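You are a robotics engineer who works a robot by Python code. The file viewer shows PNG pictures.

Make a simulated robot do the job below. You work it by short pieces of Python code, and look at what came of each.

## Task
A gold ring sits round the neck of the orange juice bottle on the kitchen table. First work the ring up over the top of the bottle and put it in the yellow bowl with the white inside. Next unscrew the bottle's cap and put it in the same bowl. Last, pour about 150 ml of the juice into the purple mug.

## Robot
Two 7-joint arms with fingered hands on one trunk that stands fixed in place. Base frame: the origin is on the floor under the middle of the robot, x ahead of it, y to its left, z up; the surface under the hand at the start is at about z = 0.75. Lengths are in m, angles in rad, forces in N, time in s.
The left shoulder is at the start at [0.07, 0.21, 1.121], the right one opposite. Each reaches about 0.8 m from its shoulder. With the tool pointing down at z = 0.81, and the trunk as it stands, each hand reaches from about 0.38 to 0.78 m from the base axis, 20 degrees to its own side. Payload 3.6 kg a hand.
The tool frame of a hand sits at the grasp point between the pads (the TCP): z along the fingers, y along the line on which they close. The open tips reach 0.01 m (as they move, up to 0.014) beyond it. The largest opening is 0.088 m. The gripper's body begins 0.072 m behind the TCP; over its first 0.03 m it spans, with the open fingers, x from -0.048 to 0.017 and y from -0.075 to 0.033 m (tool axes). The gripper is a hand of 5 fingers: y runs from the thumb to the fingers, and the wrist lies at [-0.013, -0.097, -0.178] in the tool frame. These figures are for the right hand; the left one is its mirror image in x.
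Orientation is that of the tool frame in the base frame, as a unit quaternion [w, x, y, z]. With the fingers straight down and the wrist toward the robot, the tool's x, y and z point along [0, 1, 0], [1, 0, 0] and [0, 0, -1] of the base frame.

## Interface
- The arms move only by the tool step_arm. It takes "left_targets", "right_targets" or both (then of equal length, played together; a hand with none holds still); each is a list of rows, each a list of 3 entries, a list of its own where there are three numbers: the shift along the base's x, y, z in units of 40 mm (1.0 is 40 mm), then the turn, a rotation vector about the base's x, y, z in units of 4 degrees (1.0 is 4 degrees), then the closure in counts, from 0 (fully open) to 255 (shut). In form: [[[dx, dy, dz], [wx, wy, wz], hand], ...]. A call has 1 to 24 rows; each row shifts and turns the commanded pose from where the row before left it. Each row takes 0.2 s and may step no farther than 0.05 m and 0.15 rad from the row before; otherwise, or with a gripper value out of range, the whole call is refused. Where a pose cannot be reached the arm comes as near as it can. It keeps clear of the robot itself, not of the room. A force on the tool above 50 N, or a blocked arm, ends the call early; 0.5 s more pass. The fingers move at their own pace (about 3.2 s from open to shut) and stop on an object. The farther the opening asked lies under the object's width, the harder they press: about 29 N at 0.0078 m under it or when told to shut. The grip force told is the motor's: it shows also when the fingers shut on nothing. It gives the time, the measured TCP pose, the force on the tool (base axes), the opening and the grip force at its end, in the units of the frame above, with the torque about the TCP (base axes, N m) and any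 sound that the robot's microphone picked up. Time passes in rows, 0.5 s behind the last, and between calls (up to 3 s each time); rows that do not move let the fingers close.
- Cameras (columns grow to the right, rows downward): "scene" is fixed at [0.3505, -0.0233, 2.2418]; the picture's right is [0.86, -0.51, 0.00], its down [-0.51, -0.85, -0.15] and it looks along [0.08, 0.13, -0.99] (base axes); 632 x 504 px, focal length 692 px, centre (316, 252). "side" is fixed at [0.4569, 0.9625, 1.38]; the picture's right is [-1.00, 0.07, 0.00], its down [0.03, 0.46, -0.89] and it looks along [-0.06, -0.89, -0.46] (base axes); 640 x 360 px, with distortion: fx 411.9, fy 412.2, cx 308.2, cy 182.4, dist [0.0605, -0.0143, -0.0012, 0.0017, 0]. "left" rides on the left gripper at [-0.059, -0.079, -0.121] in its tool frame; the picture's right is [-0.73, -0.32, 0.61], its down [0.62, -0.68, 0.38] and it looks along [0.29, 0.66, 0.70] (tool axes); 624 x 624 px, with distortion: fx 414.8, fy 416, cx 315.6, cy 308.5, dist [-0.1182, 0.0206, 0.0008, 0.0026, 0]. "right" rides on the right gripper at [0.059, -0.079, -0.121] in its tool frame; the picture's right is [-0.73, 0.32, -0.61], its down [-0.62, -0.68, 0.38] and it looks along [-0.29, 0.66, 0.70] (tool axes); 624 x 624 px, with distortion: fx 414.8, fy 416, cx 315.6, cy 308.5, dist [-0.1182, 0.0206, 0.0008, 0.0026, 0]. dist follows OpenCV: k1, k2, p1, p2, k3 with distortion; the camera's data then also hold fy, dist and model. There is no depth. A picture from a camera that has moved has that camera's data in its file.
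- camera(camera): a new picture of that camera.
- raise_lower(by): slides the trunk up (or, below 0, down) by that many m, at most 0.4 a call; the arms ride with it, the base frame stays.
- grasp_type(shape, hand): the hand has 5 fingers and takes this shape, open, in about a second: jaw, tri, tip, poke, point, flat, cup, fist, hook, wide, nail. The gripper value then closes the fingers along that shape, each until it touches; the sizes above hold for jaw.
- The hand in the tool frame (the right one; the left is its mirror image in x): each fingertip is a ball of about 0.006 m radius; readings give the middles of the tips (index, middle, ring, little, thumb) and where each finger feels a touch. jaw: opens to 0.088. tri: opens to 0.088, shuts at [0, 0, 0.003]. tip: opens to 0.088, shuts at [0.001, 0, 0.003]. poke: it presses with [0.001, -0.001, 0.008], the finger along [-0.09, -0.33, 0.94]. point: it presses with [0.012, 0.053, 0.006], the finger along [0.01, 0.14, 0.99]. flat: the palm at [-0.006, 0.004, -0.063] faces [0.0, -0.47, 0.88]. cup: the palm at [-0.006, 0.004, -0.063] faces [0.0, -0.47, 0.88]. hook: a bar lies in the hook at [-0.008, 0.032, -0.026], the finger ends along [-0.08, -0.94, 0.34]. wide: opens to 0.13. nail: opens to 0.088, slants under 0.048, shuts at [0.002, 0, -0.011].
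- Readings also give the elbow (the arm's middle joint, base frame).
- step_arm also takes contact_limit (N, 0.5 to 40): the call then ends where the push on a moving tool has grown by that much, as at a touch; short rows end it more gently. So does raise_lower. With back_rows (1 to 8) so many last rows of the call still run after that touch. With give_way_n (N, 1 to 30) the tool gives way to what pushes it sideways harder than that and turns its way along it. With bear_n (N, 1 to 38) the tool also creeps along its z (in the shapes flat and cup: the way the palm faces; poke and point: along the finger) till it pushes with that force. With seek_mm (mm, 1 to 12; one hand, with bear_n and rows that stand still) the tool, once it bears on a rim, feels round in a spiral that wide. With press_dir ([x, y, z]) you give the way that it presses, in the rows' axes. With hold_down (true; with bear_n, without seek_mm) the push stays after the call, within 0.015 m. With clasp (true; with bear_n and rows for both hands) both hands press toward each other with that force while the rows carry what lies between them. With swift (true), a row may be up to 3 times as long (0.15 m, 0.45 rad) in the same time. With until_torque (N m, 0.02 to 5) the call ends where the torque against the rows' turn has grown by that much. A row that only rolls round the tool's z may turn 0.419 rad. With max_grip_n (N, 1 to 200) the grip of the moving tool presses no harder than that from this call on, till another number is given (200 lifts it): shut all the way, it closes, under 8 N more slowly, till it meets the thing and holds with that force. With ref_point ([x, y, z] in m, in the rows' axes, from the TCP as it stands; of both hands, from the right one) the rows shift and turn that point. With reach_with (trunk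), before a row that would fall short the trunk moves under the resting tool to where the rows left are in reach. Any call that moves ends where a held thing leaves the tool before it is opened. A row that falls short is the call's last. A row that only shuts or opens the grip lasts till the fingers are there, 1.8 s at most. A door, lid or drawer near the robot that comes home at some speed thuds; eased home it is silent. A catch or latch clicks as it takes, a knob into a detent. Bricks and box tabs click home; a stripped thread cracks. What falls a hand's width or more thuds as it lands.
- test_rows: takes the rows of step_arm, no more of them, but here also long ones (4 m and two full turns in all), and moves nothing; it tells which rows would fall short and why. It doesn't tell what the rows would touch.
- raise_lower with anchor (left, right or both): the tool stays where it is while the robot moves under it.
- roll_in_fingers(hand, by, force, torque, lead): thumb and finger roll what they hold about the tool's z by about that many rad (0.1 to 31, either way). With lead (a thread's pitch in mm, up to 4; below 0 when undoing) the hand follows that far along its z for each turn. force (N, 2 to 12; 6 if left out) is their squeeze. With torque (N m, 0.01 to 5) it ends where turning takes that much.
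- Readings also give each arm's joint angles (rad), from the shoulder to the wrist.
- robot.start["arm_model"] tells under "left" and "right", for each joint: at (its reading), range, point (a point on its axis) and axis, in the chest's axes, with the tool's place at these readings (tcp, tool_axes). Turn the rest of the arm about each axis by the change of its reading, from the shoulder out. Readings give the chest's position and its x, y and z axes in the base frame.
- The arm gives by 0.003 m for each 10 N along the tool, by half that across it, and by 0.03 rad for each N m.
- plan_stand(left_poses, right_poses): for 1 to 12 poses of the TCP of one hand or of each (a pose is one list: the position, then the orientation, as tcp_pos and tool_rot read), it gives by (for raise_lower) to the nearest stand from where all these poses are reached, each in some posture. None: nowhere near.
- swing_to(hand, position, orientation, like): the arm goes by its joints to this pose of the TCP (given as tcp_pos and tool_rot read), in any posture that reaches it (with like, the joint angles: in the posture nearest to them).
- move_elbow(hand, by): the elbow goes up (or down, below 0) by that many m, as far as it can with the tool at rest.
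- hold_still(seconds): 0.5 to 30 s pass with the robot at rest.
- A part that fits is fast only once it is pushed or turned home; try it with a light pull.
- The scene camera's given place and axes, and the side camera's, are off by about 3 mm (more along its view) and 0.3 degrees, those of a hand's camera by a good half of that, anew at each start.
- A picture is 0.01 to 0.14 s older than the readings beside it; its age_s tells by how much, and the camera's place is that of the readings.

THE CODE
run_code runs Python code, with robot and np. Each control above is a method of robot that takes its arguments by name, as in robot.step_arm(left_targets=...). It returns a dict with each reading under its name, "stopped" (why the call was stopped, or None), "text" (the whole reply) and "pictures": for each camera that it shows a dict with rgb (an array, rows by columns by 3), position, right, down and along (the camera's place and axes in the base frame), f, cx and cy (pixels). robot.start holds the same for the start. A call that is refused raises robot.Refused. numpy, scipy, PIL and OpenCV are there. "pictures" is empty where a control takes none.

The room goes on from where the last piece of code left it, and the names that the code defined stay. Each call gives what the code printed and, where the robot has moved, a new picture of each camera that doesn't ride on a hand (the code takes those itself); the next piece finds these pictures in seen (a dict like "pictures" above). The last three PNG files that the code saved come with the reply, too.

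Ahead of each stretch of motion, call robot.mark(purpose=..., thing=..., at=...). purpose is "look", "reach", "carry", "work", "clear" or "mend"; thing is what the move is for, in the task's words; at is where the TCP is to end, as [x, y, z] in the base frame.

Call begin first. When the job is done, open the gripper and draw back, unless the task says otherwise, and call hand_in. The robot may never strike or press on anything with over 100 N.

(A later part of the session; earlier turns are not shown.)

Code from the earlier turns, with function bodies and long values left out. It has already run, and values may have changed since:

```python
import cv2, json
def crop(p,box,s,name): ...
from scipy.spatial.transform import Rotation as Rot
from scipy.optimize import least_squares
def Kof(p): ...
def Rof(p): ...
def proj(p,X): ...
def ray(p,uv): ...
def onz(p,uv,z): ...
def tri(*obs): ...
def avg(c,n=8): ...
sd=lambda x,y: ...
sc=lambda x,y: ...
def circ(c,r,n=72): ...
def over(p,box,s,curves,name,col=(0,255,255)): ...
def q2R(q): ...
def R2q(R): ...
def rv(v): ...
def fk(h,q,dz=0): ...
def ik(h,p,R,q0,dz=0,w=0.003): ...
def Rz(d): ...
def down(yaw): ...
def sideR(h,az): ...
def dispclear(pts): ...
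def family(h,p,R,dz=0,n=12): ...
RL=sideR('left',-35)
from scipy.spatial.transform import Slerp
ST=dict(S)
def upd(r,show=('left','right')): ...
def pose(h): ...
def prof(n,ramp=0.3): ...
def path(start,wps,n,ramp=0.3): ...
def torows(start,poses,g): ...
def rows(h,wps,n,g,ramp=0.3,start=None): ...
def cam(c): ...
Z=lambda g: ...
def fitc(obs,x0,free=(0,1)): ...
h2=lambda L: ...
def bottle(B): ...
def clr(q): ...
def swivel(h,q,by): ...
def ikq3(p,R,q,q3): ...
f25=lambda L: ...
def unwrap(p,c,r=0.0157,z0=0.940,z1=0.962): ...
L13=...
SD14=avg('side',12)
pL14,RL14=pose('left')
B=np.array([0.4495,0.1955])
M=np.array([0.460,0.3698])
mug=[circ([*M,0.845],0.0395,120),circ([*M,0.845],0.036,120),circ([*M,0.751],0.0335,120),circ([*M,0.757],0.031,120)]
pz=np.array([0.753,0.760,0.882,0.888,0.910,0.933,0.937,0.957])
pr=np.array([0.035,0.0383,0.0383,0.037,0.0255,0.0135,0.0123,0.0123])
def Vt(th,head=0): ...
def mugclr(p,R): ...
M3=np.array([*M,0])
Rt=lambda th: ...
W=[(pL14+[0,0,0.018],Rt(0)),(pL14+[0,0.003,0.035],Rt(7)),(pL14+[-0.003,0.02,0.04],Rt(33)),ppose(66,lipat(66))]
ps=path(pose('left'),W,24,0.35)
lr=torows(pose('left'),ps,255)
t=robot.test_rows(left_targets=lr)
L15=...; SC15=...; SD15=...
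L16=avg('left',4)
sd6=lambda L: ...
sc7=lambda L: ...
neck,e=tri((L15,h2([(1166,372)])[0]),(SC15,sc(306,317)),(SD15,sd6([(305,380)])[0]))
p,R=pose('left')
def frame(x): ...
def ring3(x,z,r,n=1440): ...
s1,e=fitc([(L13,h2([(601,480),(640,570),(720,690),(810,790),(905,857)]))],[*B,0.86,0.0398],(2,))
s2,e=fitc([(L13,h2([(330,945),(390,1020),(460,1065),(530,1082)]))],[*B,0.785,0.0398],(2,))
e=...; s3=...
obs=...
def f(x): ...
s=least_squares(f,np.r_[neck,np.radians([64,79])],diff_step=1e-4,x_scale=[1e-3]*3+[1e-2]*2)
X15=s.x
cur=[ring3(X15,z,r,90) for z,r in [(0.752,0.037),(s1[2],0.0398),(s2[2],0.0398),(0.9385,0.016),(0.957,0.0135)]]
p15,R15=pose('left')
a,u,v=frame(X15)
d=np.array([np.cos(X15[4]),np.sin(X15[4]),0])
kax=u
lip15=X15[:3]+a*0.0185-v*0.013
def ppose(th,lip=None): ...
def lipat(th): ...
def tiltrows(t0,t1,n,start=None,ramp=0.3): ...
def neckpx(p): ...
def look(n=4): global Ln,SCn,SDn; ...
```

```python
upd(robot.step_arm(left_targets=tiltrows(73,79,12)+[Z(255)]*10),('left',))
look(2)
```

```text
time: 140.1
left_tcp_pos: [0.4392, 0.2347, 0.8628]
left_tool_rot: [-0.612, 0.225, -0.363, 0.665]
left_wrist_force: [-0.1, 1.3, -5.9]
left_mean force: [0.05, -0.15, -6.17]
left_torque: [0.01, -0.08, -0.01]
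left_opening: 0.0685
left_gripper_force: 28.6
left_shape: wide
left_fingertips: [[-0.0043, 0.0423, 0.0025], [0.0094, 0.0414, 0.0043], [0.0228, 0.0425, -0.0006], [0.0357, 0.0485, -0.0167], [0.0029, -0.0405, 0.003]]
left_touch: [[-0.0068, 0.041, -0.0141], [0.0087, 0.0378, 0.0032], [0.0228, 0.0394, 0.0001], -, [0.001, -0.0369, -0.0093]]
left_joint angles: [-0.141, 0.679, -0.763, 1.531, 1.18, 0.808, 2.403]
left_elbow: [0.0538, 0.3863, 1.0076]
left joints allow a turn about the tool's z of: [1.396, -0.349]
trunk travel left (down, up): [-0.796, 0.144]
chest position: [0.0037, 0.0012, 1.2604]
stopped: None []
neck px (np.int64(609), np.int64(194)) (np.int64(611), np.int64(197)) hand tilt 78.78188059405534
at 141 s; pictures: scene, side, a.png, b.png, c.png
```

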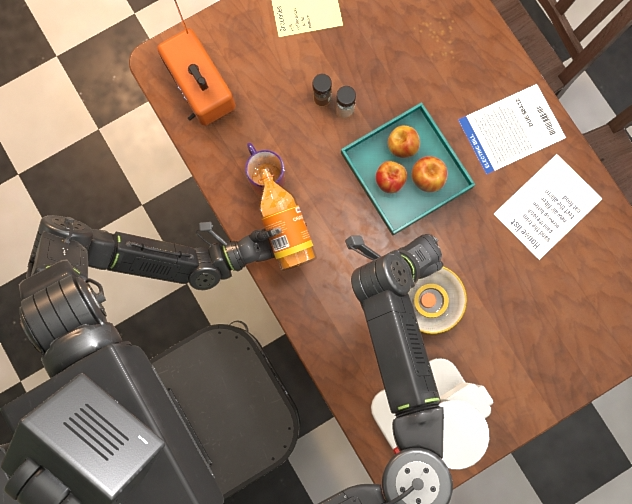

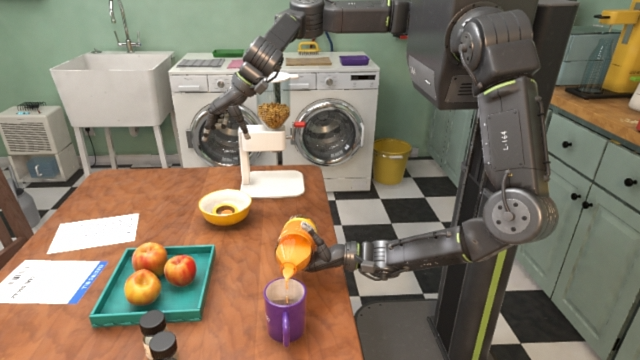

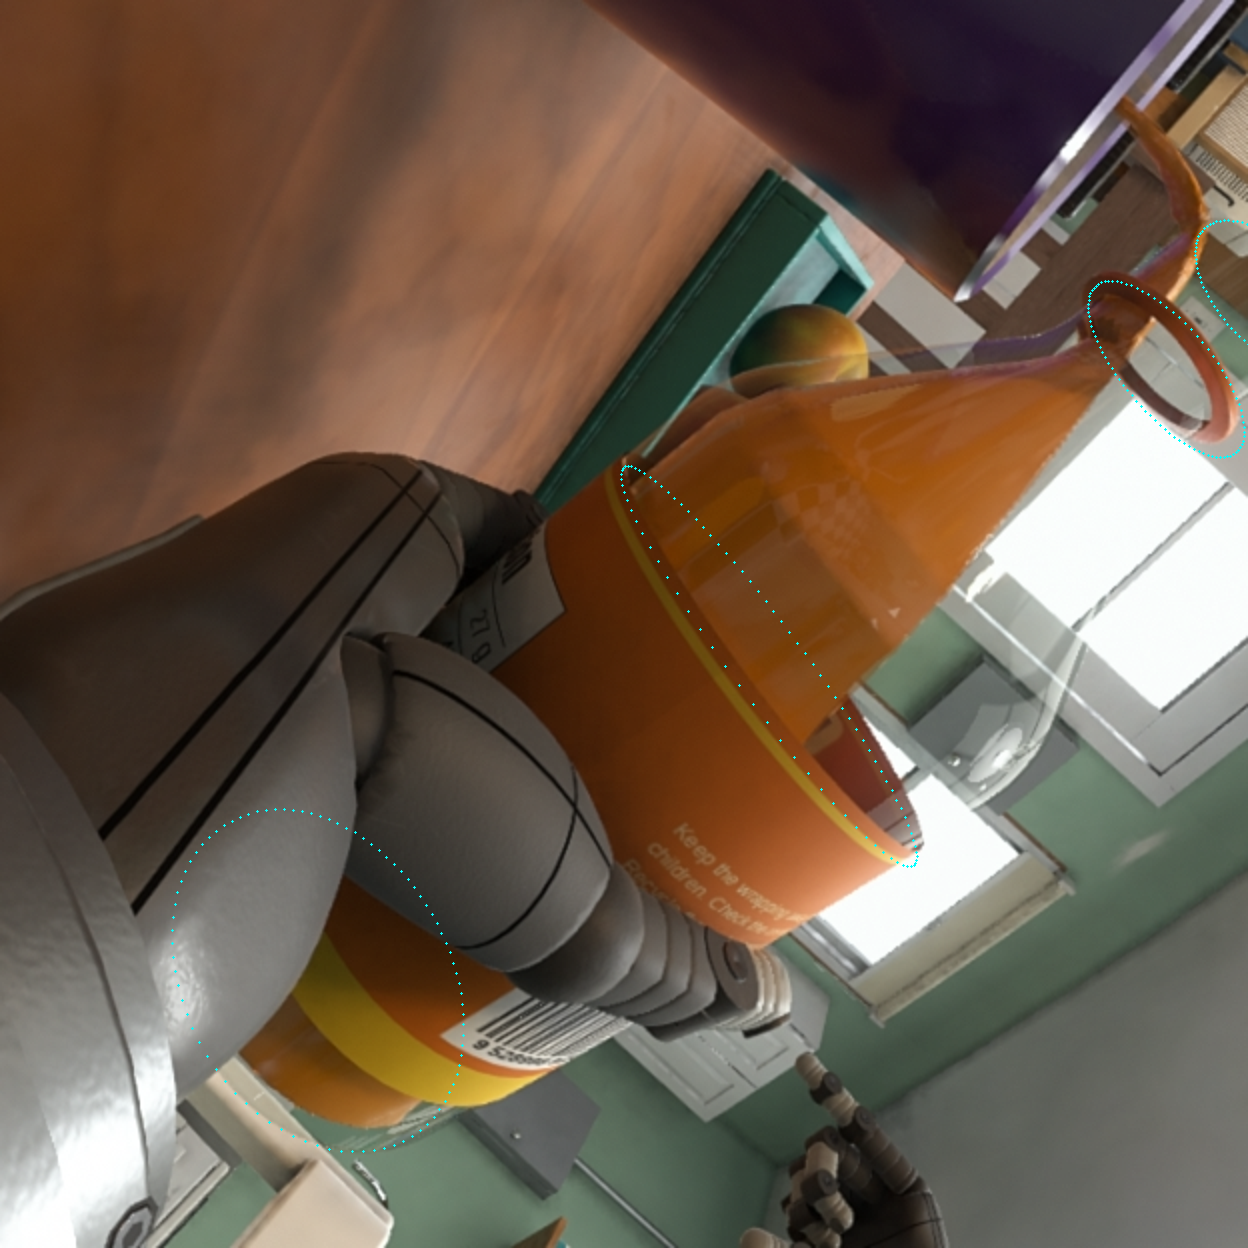

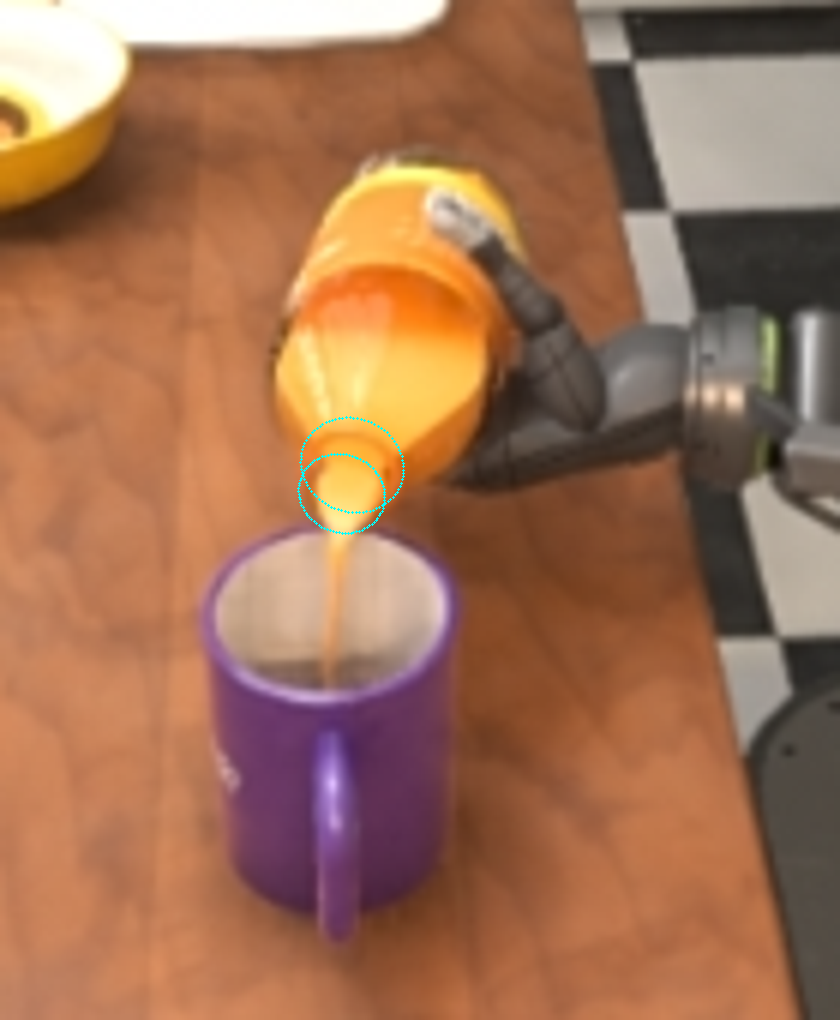

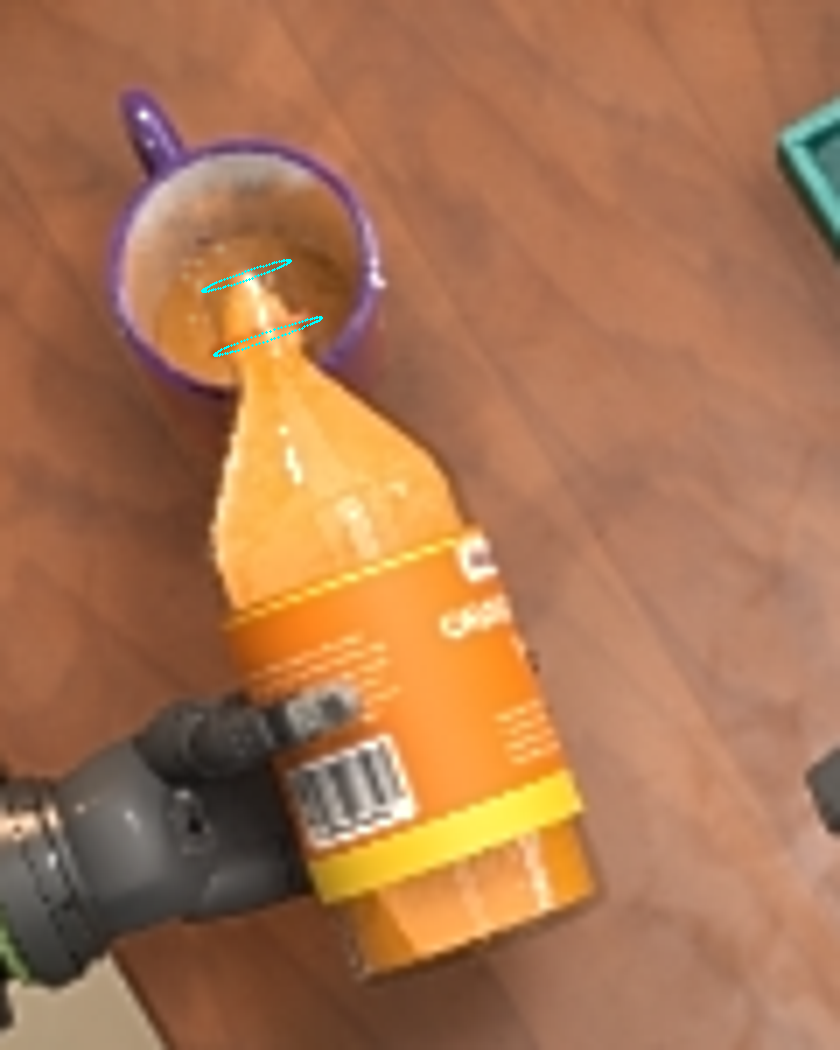

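```python
upd(robot.step_arm(left_targets=tiltrows(79,82.5,10)+[Z(255)]*12),('left',))
look(2)
mr=lambda z: np.interp(z,[0.757,0.845],[0.032,0.0355])
def mvol(z):
    s=np.linspace(0.757,z,200);return float((np.pi*mr(s)**2).mean()*(z-0.757)*1e6)
xm,e=fitc([(SD14,sd6([(333,521),(203,612),(459,606),(330,707),(240,548),(422,545),(240,680),(422,675)]))],[*M,0.845,0.0398],(0,1));print(xm,e)
print([(z,round(mvol(z))) for z in (0.78,0.79,0.80,0.81)])
def mugview(name='b.png'):
    over(SDn,(255,265,315,320),16,[circ([*xm[:2],z],mr(z),120)[62:118] for z in (0.78,0.79,0.80,0.81,0.845)],name,(0,0,255))
mugview()
```

```text
time: 148.4
left_tcp_pos: [0.4407, 0.2334, 0.8697]
left_tool_rot: [-0.603, 0.249, -0.346, 0.674]
left_wrist_force: [0.5, -0.8, -5.1]
left_mean force: [-0.26, 0.08, -5.63]
left_torque: [-0.01, -0.04, 0.0]
left_opening: 0.0685
left_gripper_force: 28.7
left_shape: wide
left_fingertips: [[-0.0043, 0.0423, 0.0025], [0.0094, 0.0414, 0.0043], [0.0228, 0.0425, -0.0006], [0.0357, 0.0485, -0.0167], [0.0029, -0.0405, 0.003]]
left_touch: [[-0.0055, 0.0414, -0.014], [0.0091, 0.0382, 0.0026], [0.0224, 0.0394, -0.0003], -, [0.0012, -0.0381, -0.0086]]
left_joint angles: [-0.152, 0.686, -0.752, 1.569, 1.21, 0.792, 2.428]
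left_elbow: [0.0497, 0.3895, 1.0137]
left joints allow a turn about the tool's z of: [1.396, -0.349]
trunk travel left (down, up): [-0.796, 0.144]
chest position: [0.0036, 0.0012, 1.2604]
stopped: None []
neck px (np.int64(609), np.int64(194)) (np.int64(612), np.int64(211)) hand tilt 82.45286412015277
[0.4612 0.3677 0.845  0.0398] [0.5 0.  0.1 0.8 0.7 0.3 0.1 0.3]
[(0.78, 76), (0.79, 111), (0.8, 146), (0.81, 182)]
at 149 s; pictures: scene, side, a.png, c.png, b.png
```

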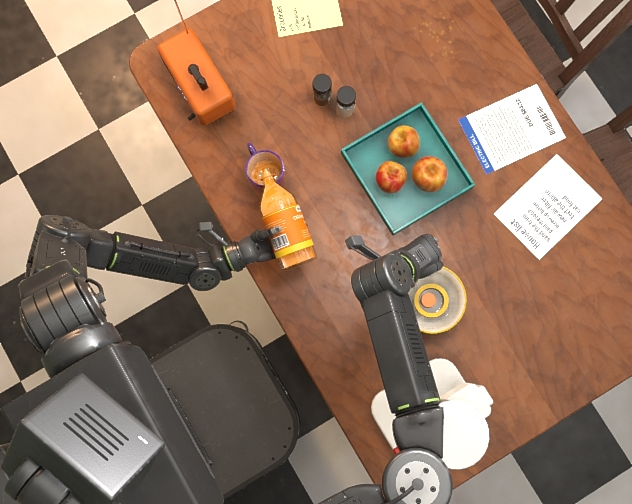

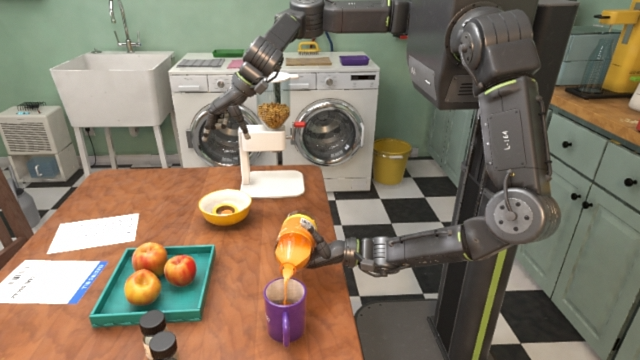

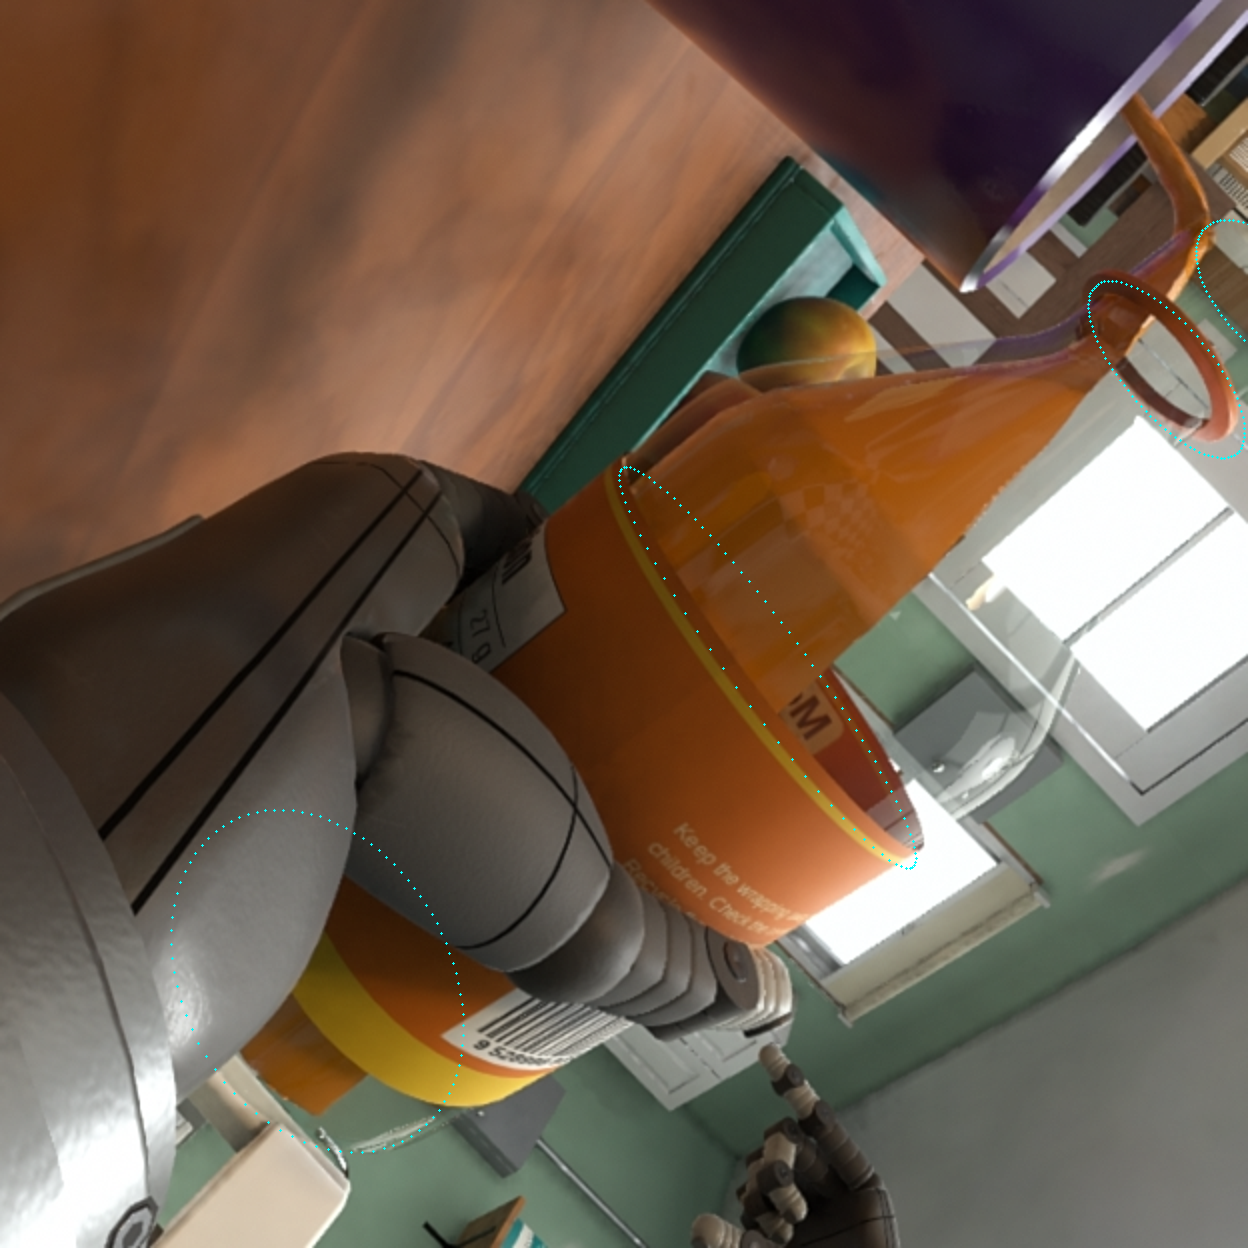

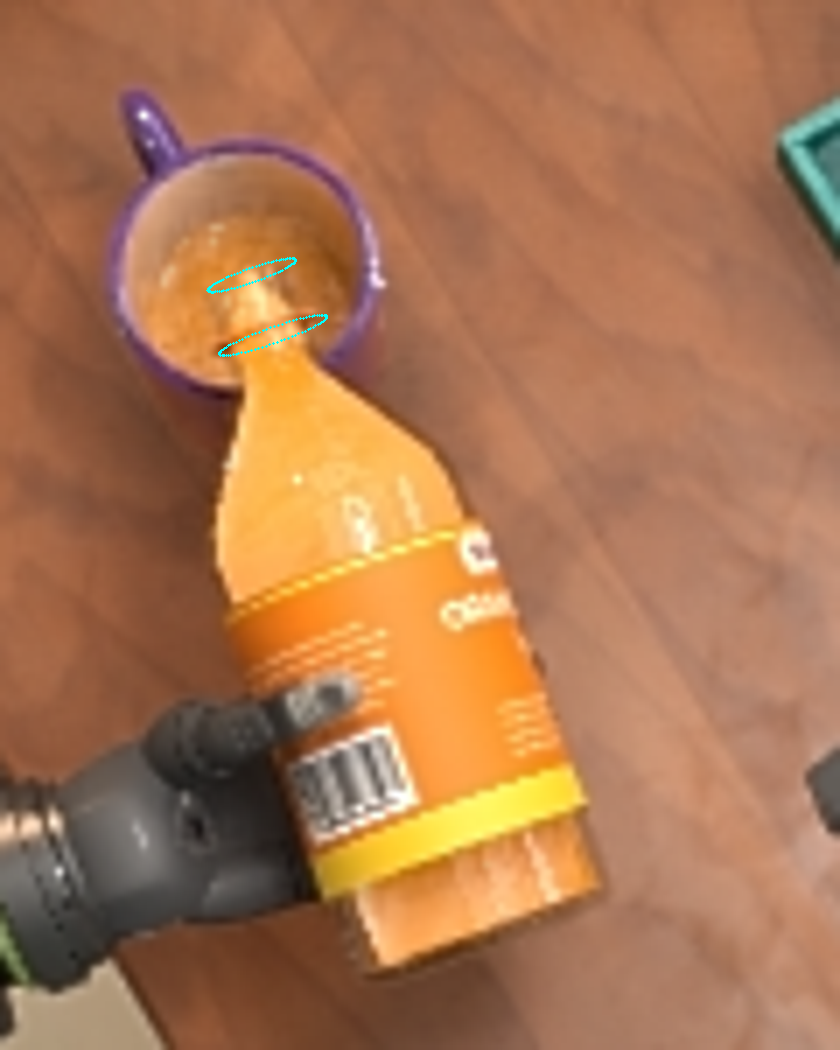

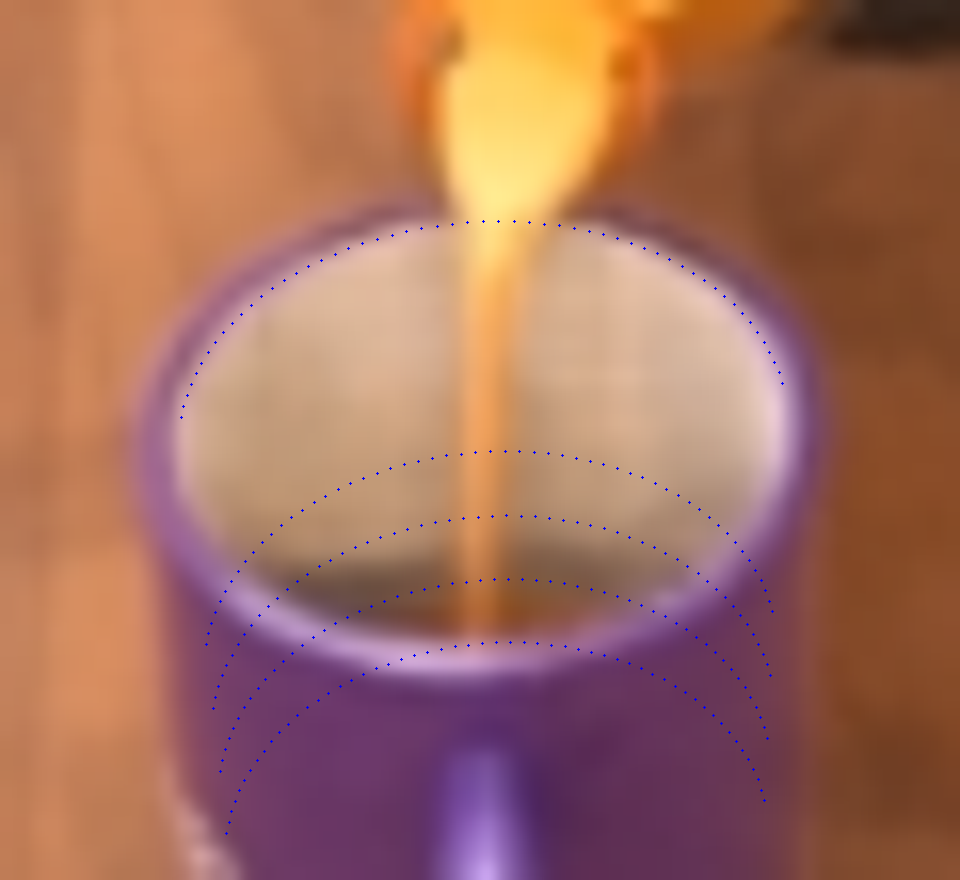

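```python
zs=np.arange(0.783,0.82,0.0005);angs=np.radians(np.r_[np.arange(240,257,2),np.arange(282,300,2)])
UV=np.array([proj(SD14,np.c_[xm[0]+mr(z)*np.cos(angs),xm[1]+mr(z)*np.sin(angs),np.full(len(angs),z)]) for z in zs]).astype(np.float32)
def level(p,pr_=False):
    c=cv2.remap(p['rgb'].astype(np.float32),UV[...,0],UV[...,1],cv2.INTER_LINEAR).mean(1)
    s=(c[:,0]-c[:,2])/(c[:,0]+c[:,2]);i=int(s.argmax());th=(s[i]+s[min(i+20,len(s)-1)])/2
    j=i
    while j<len(s)-1 and s[j]>th:j+=1
    if pr_: print(s[::2].round(2))
    return zs[j]-0.00025,float(s[i])
z,sm=level(cam('side'),True);print('now',z,mvol(z),sm)
TH=83.6 if mvol(z)<130 else 82.8
r=robot.step_arm(left_targets=tiltrows(82.5,TH,4));ST.update(r);t0=r['time']
for k in range(12):
    z,sm=level(cam('side'));V=mvol(z);print(ST['time'],round(z,4),round(V),round(sm,2),ST.get('left_mean force'))
    if V>=145 or ST['time']-t0>6.5: break
    ST.update(robot.hold_still(seconds=0.5))
ps=[ppose(TH+(66-TH)*s) for s in prof(8,0.2)]
upd(robot.step_arm(left_targets=torows(ppose(TH),ps,255)+[Z(255)]*14),('left',))
look(3);mugview();z,sm=level(SDn,True);print(z,mvol(z))
```

```text
[0.19 0.25 0.33 0.41 0.48 0.54 0.57 0.57 0.55 0.51 0.46 0.4  0.35 0.31 0.28 0.25 0.24 0.24 0.23 0.23 0.23 0.23 0.23 0.23 0.22 0.22 0.22 0.22 0.22 0.23 0.23
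 0.23 0.23 0.23 0.23 0.22 0.22]
now 0.7937499999999988 123.70691664116923 0.570831835269928
153.7 0.7947 127 0.66 [-0.26, 0.08, -5.63]
154.3 0.7957 131 0.68 [0.04, 0.19, -5.29]
154.9 0.7967 134 0.71 [-0.44, -0.23, -4.85]
155.6 0.7977 138 0.77 [0.19, -0.46, -4.97]
156.2 0.7977 138 0.71 [0.11, 0.31, -4.51]
156.9 0.7982 140 0.77 [-0.25, 0.01, -4.99]
157.5 0.7987 141 0.79 [0.26, -0.11, -4.8]
158.2 0.7997 145 0.79 [-0.03, -0.34, -5.03]
158.8 0.7997 145 0.77 [0.35, -0.1, -4.69]
159.5 0.8002 147 0.74 [-0.06, -0.42, -4.95]
time: 164.0
left_tcp_pos: [0.439, 0.2382, 0.8601]
left_tool_rot: [0.641, -0.143, 0.42, -0.626]
left_wrist_force: [0.1, 0.4, -4.8]
left_mean force: [0.07, -0.07, -4.79]
left_torque: [0.06, -0.05, 0.01]
left_opening: 0.0685
left_gripper_force: 29.0
left_shape: wide
left_fingertips: [[-0.0043, 0.0423, 0.0025], [0.0094, 0.0414, 0.0043], [0.0228, 0.0425, -0.0006], [0.0357, 0.0485, -0.0167], [0.0024, -0.0407, 0.0032]]
left_touch: [[-0.0064, 0.0417, -0.0136], [0.0088, 0.0379, 0.0028], [0.0238, 0.0384, -0.001], -, [0.0011, -0.0377, -0.0092]]
left_joint angles: [-0.14, 0.682, -0.745, 1.489, 1.119, 0.806, 2.257]
left_elbow: [0.0542, 0.3875, 1.0091]
left joints allow a turn about the tool's z of: [1.222, -0.524]
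trunk travel left (down, up): [-0.796, 0.144]
chest position: [0.0035, 0.0012, 1.2604]
stopped: None []
neck px (np.int64(609), np.int64(194)) (np.int64(608), np.int64(190)) hand tilt 66.04474522759982
[0.24 0.31 0.39 0.47 0.54 0.61 0.67 0.71 0.74 0.76 0.77 0.77 0.76 0.74 0.71 0.68 0.63 0.58 0.51 0.45 0.4  0.35 0.31 0.29 0.27 0.26 0.25 0.25 0.25 0.24 0.24
 0.24 0.24 0.24 0.24 0.24 0.24]
0.8002499999999981 146.74844809980934
at 164 s; pictures: scene, side, a.png, c.png, b.png
```

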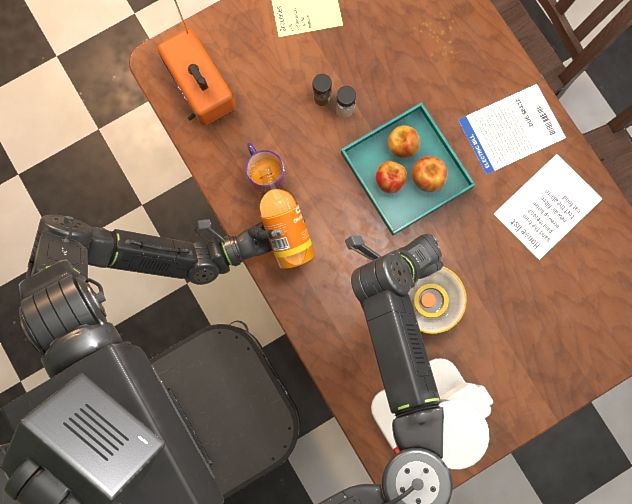

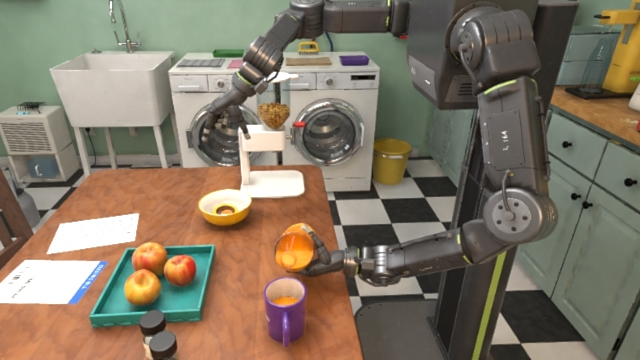

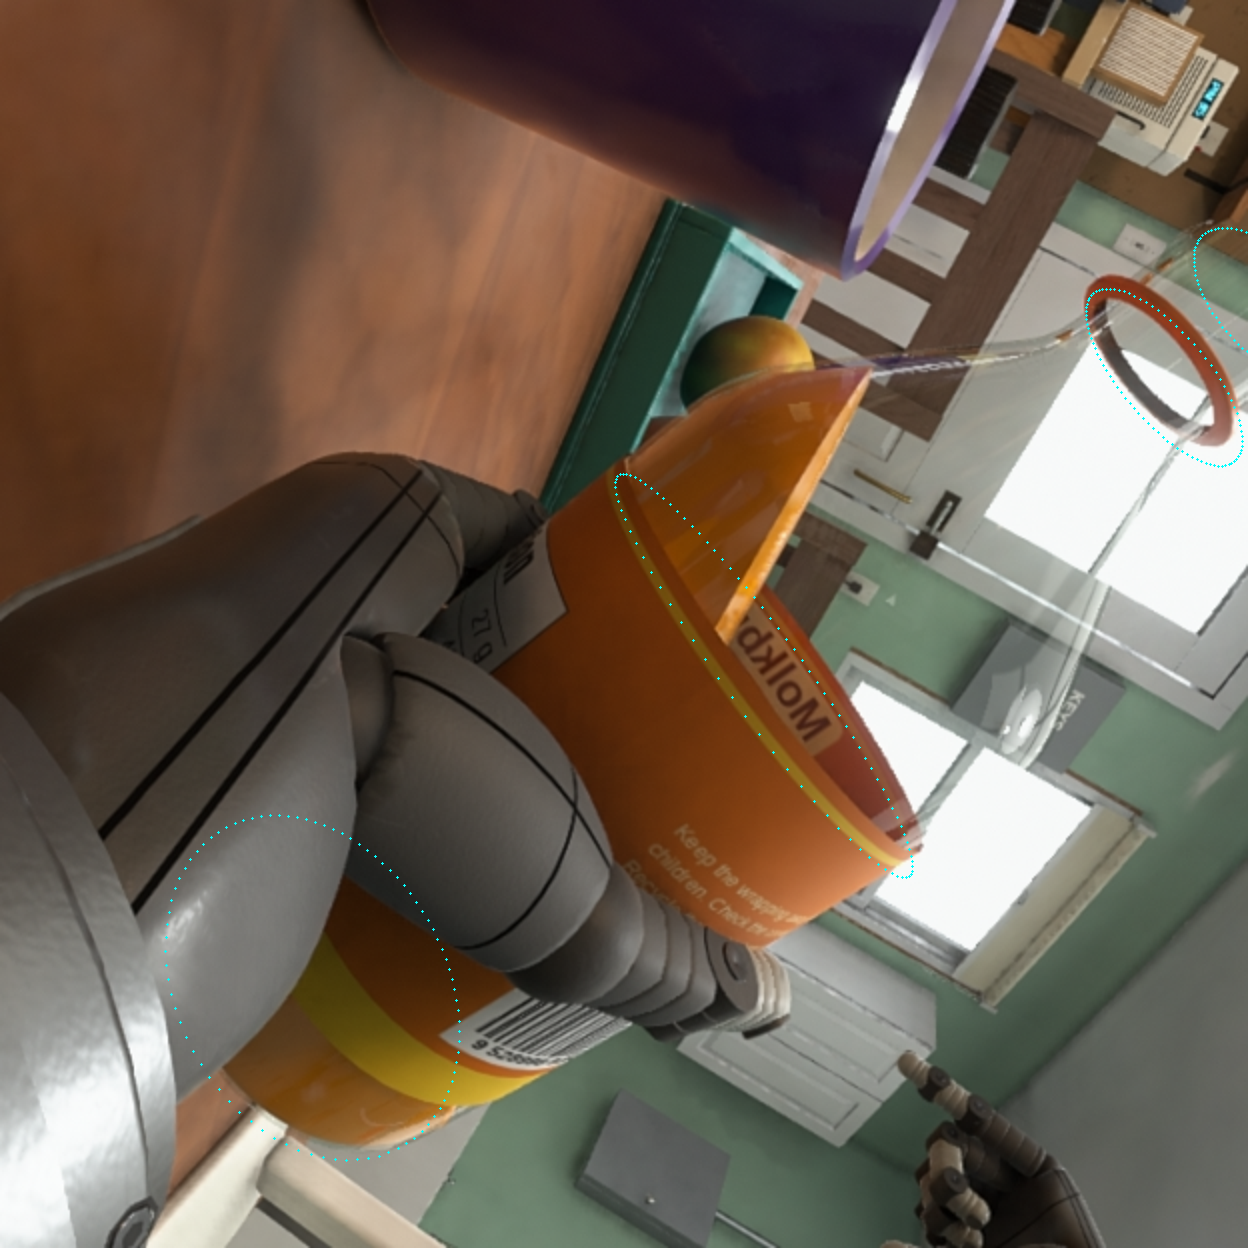

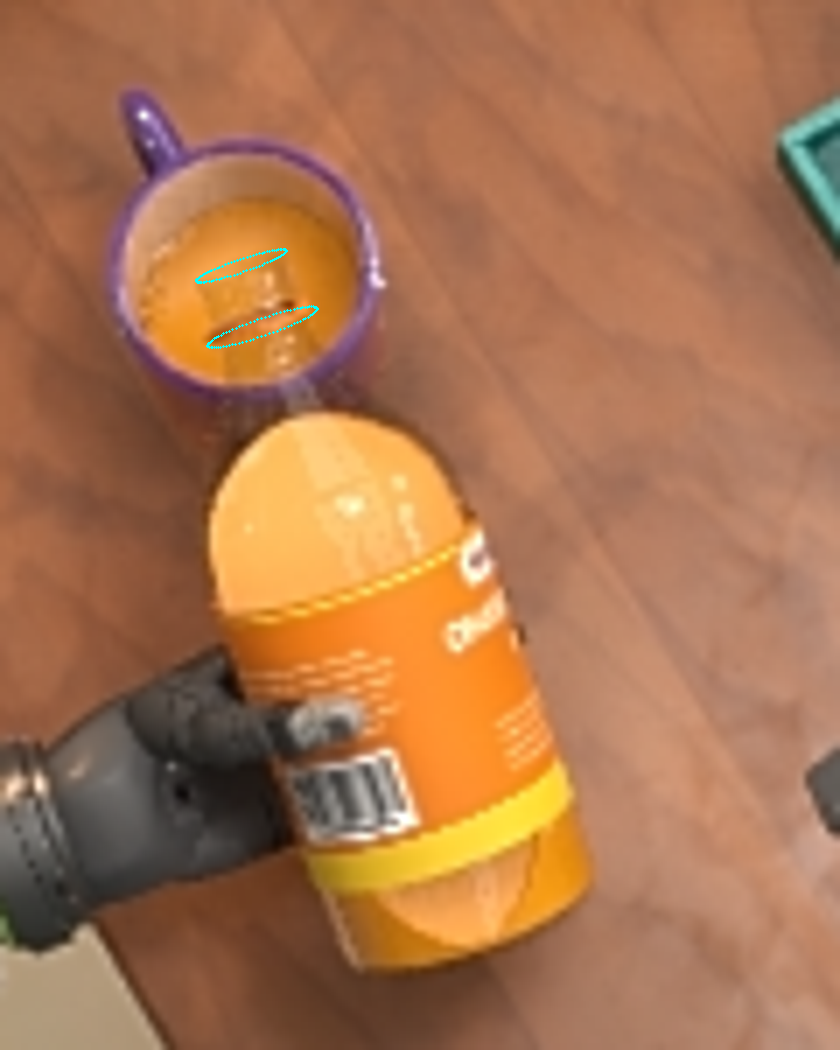

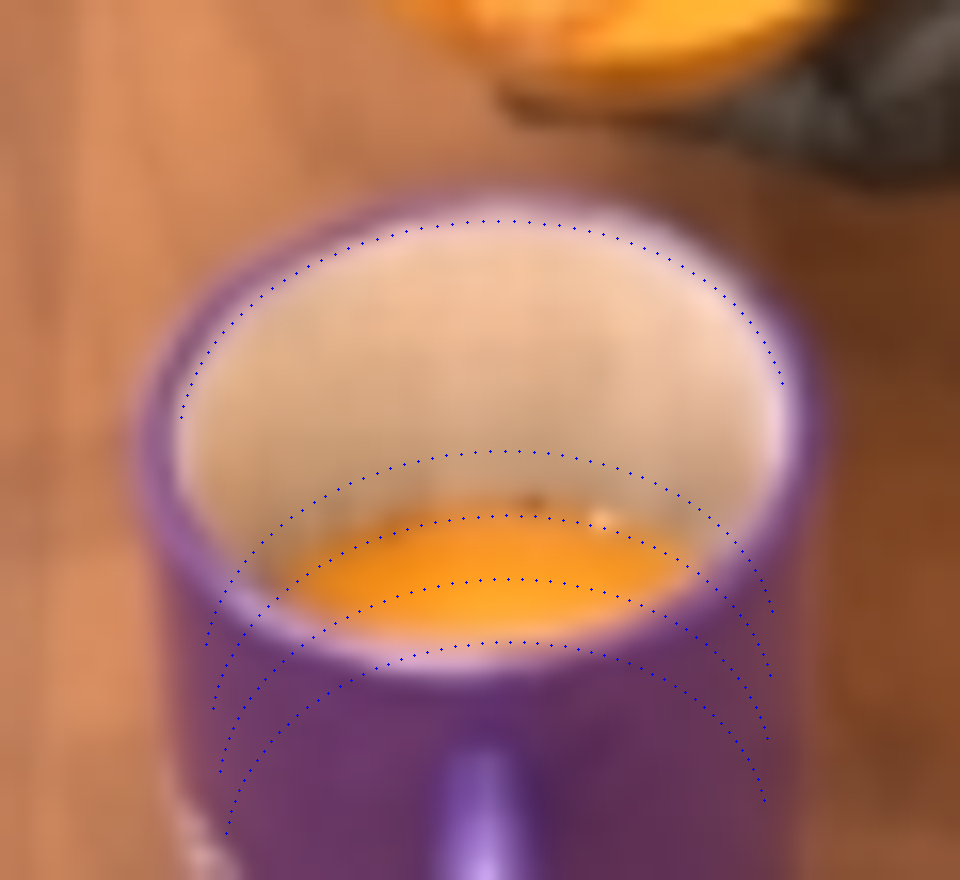

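```python
Q=Rz(12)@rv(kax*np.radians(-63.5))
Rup=Q@R15
B0=np.array([0.4505,0.1985])
pup=np.array([*B0,0.9385])+Q@(p15-X15[:3])
print(pup,np.degrees(Rot.from_matrix(Rup@RL.T).as_rotvec()))
p0,R0=pose('left')
sl=Slerp([0,1],Rot.from_matrix([R0,Rup]))
W=[(np.r_[(p0*.45+pup*.55)[:2],0.870],sl(0.5).as_matrix()),(pup+[0,0.002,0.032],sl(0.92).as_matrix()),(pup+[0,0,0.012],Rup)]
ps=path((p0,R0),W,20,0.35);print([mugclr(*p) for p in ps])
lr=torows((p0,R0),ps,255)
t=robot.test_rows(left_targets=lr);print(t['text'])
if 'every row is in reach' in t['text']:
    robot.mark(purpose='carry',thing='orange juice bottle',at=pup.tolist())
    upd(robot.step_arm(left_targets=lr),('left',))
    look(3)
    dzb=pose('left')[0][2]-pup[2]
    cur=[circ([*B0,z+dzb],r,90) for z,r in [(0.752,0.037),(s2[2],0.0398),(s1[2],0.0398),(0.9385,0.0165)]]
    over(Ln,(0,0,624,624),2,cur,'a.png');over(SDn,(230,170,370,340),6,cur,'b.png');over(SCn,(230,130,350,280),7,cur,'c.png')
```

```text
[0.4572 0.1929 0.8326] [-2.5372 -2.7504 -3.7175]
[(0.0173, 0.038), (0.0192, 0.0375), (0.0222, 0.0368), (0.0263, 0.0358), (0.0311, 0.0346), (0.0367, 0.0333), (0.0435, 0.0319), (0.0509, 0.0306), (0.0583, 0.0295), (0.0654, 0.0286), (0.0719, 0.0281), (0.0778, 0.0279), (0.0828, 0.0282), (0.0865, 0.0286), (0.0889, 0.0291), (0.0903, 0.0295), (0.0907, 0.0261), (0.091, 0.019), (0.0913, 0.0145), (0.0912, 0.0129)]
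every row is in reach
left fingertips at the last pose, as now bent (base frame): [[0.486, 0.225, 0.849], [0.488, 0.222, 0.835], [0.486, 0.225, 0.821], [0.478, 0.24, 0.807], [0.436, 0.159, 0.843]]
time: 168.6
left_tcp_pos: [0.4571, 0.1921, 0.8428]
left_tool_rot: [0.689, 0.224, 0.645, -0.244]
left_wrist_force: [0.9, 0.3, -5.2]
left_torque: [-0.05, -0.01, -0.01]
left_opening: 0.0674
left_gripper_force: 29.4
left_shape: wide
left_fingertips: [[-0.0036, 0.042, 0.0016], [0.0102, 0.0416, 0.0023], [0.0228, 0.0425, -0.0006], [0.0357, 0.0485, -0.0167], [0.0009, -0.0414, 0.0019]]
left_touch: [[-0.0052, 0.0405, -0.0143], [0.0088, 0.0376, 0.0027], [0.0218, 0.0385, 0.0006], -, [0.0012, -0.0378, -0.0091]]
left_joint angles: [-0.209, 0.459, -0.52, 1.496, 1.068, 0.686, 0.96]
left_elbow: [0.0352, 0.3327, 0.978]
left joints allow a turn about the tool's z of: [1.047, -0.524]
trunk travel left (down, up): [-0.796, 0.144]
chest position: [0.0026, 0.0008, 1.2601]
stopped: None []
neck px (np.int64(609), np.int64(194)) (np.int64(613), np.int64(216)) hand tilt 0.11683946848919646
at 169 s; pictures: scene, side, a.png, b.png, c.png
```

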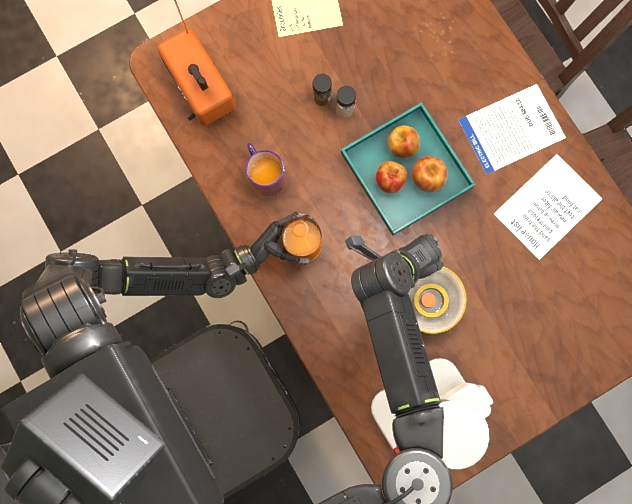

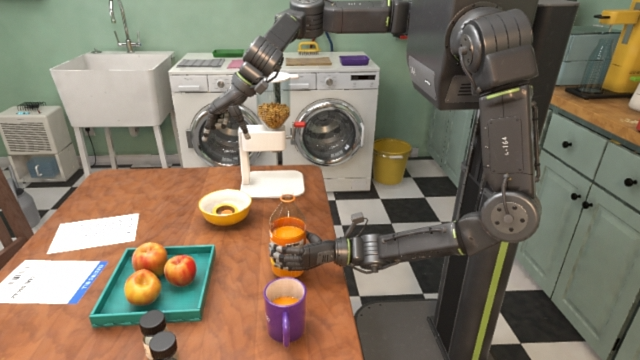

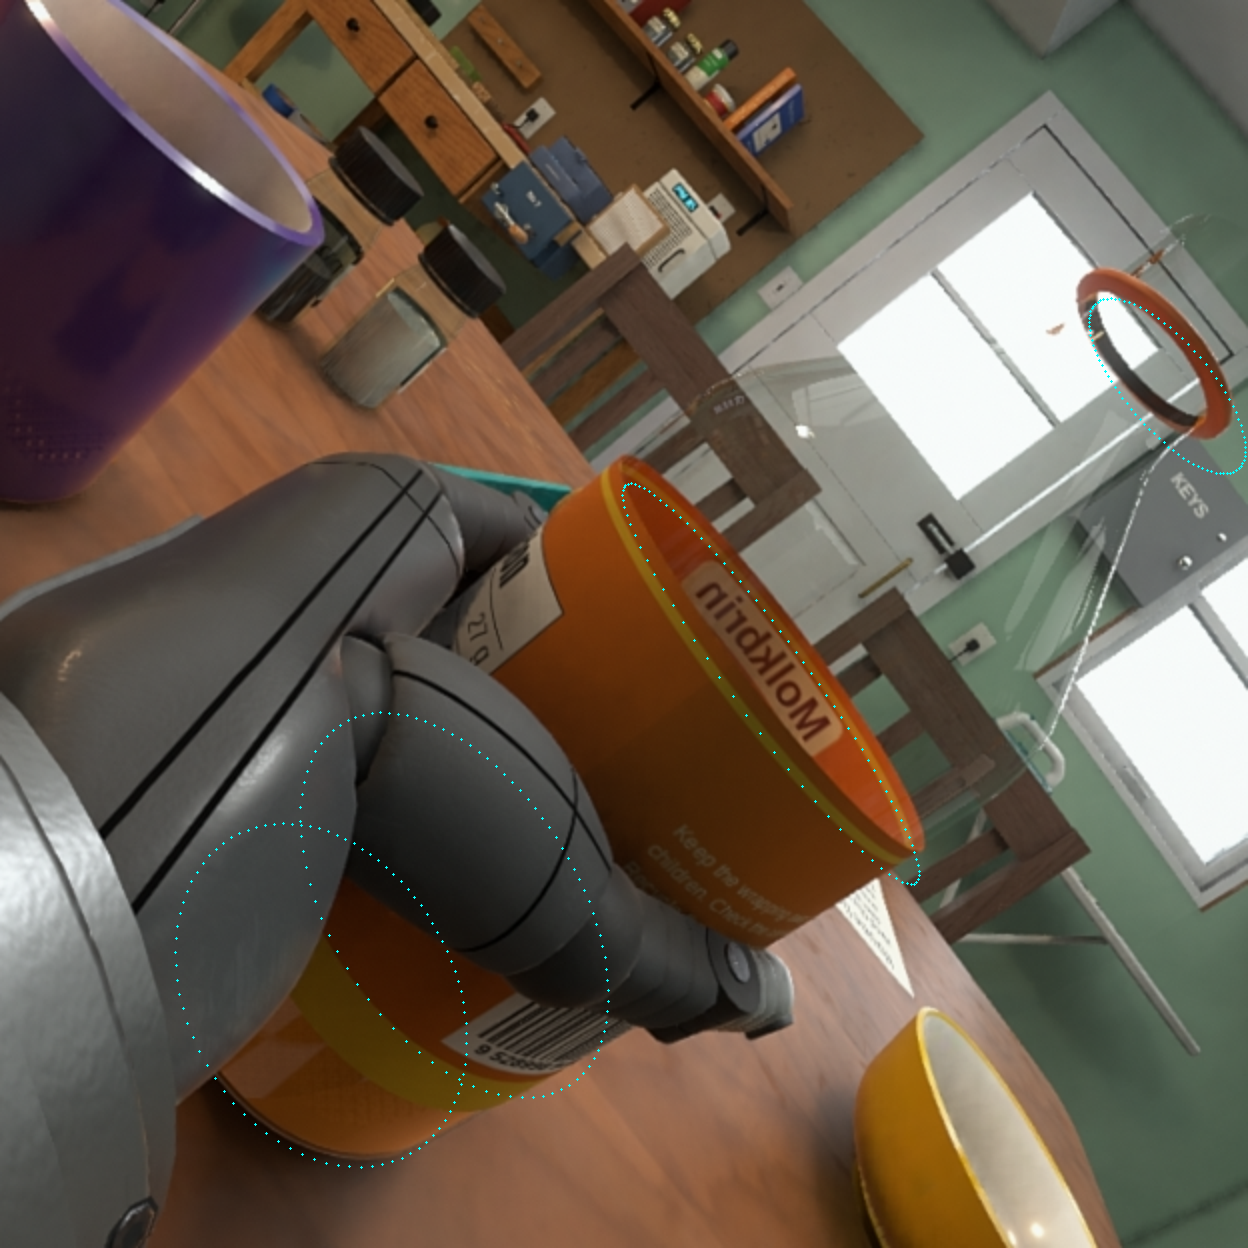

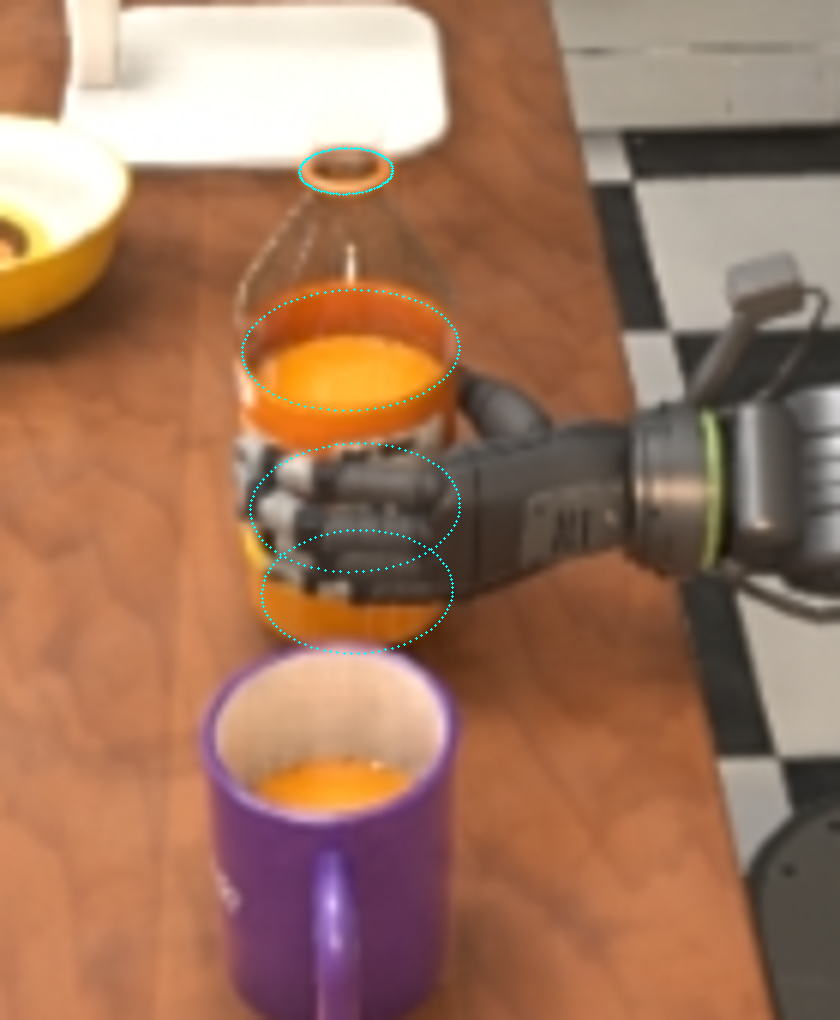

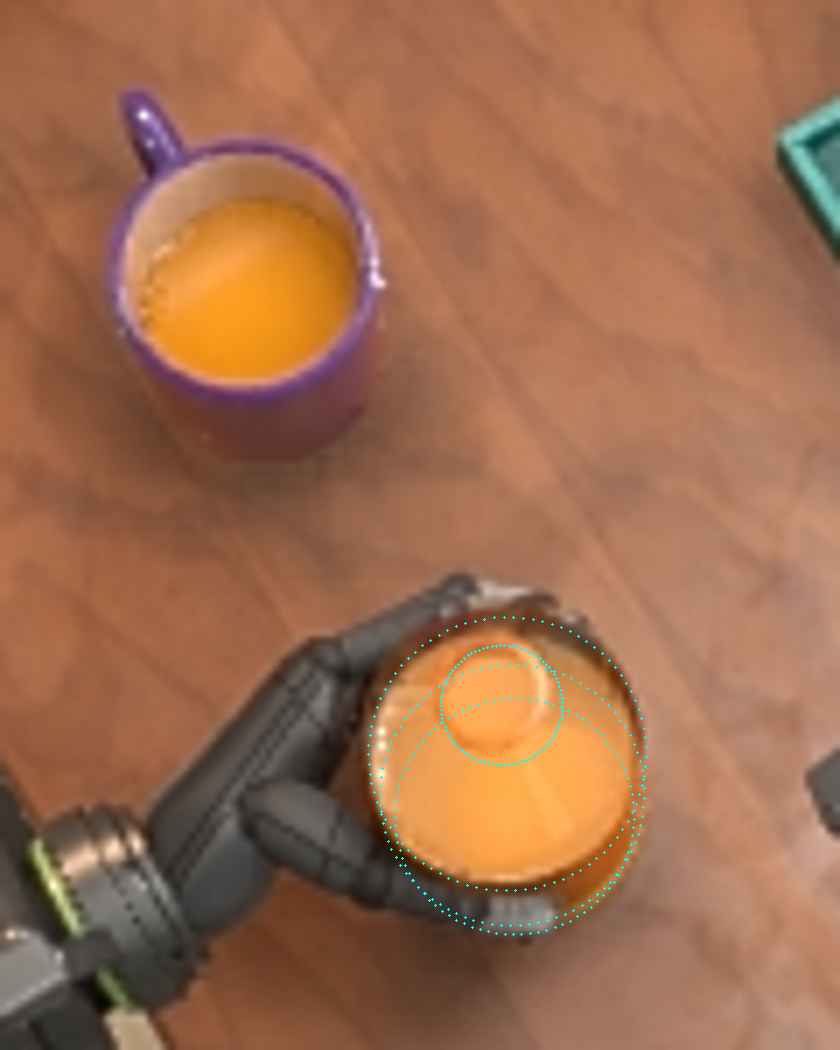

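```python
p0,R0=pose('left')
lr=[[[0,0,-0.003/0.04],[0.125,0,0],255]]*2+[[[0,0,-0.002/0.04],[0,0,0],255]]*5
upd(robot.step_arm(left_targets=lr,contact_limit=4),('left',))
crop(cam('left'),(0,0,624,624),1.5,'a.png')
```

```text
time: 170.5
left_tcp_pos: [0.4589, 0.1939, 0.8342]
left_tool_rot: [0.685, 0.232, 0.648, -0.238]
left_wrist_force: [0.7, 0.3, -2.3]
left_torque: [0.0, -0.04, -0.02]
left_opening: 0.0664
left_gripper_force: 29.4
left_shape: wide
left_fingertips: [[-0.0061, 0.0409, 0.0014], [0.0091, 0.0412, 0.0033], [0.0228, 0.0425, -0.0006], [0.0357, 0.0485, -0.0167], [0.0015, -0.0406, 0.0031]]
left_touch: [[-0.0068, 0.0412, -0.0138], [0.0089, 0.0374, 0.0028], [0.0228, 0.0374, -0.0011], -, [0.0017, -0.0372, -0.009]]
left_joint angles: [-0.194, 0.454, -0.534, 1.45, 1.045, 0.705, 0.976]
left_elbow: [0.0403, 0.3319, 0.9789]
left joints allow a turn about the tool's z of: [0.873, -0.524]
trunk travel left (down, up): [-0.796, 0.144]
chest position: [0.0026, 0.0006, 1.2601]
stopped in row 7 (left hand): the force on the tool changed by as much as was asked; the commanded pose now lies on the row's line, as far along as the tool got
stopped: stopped in row 7 (left hand): the force on the tool changed by as much as was asked; the commanded pose now lies on the row's line, as far along as the tool got []
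at 170 s; pictures: scene, side, a.png
```

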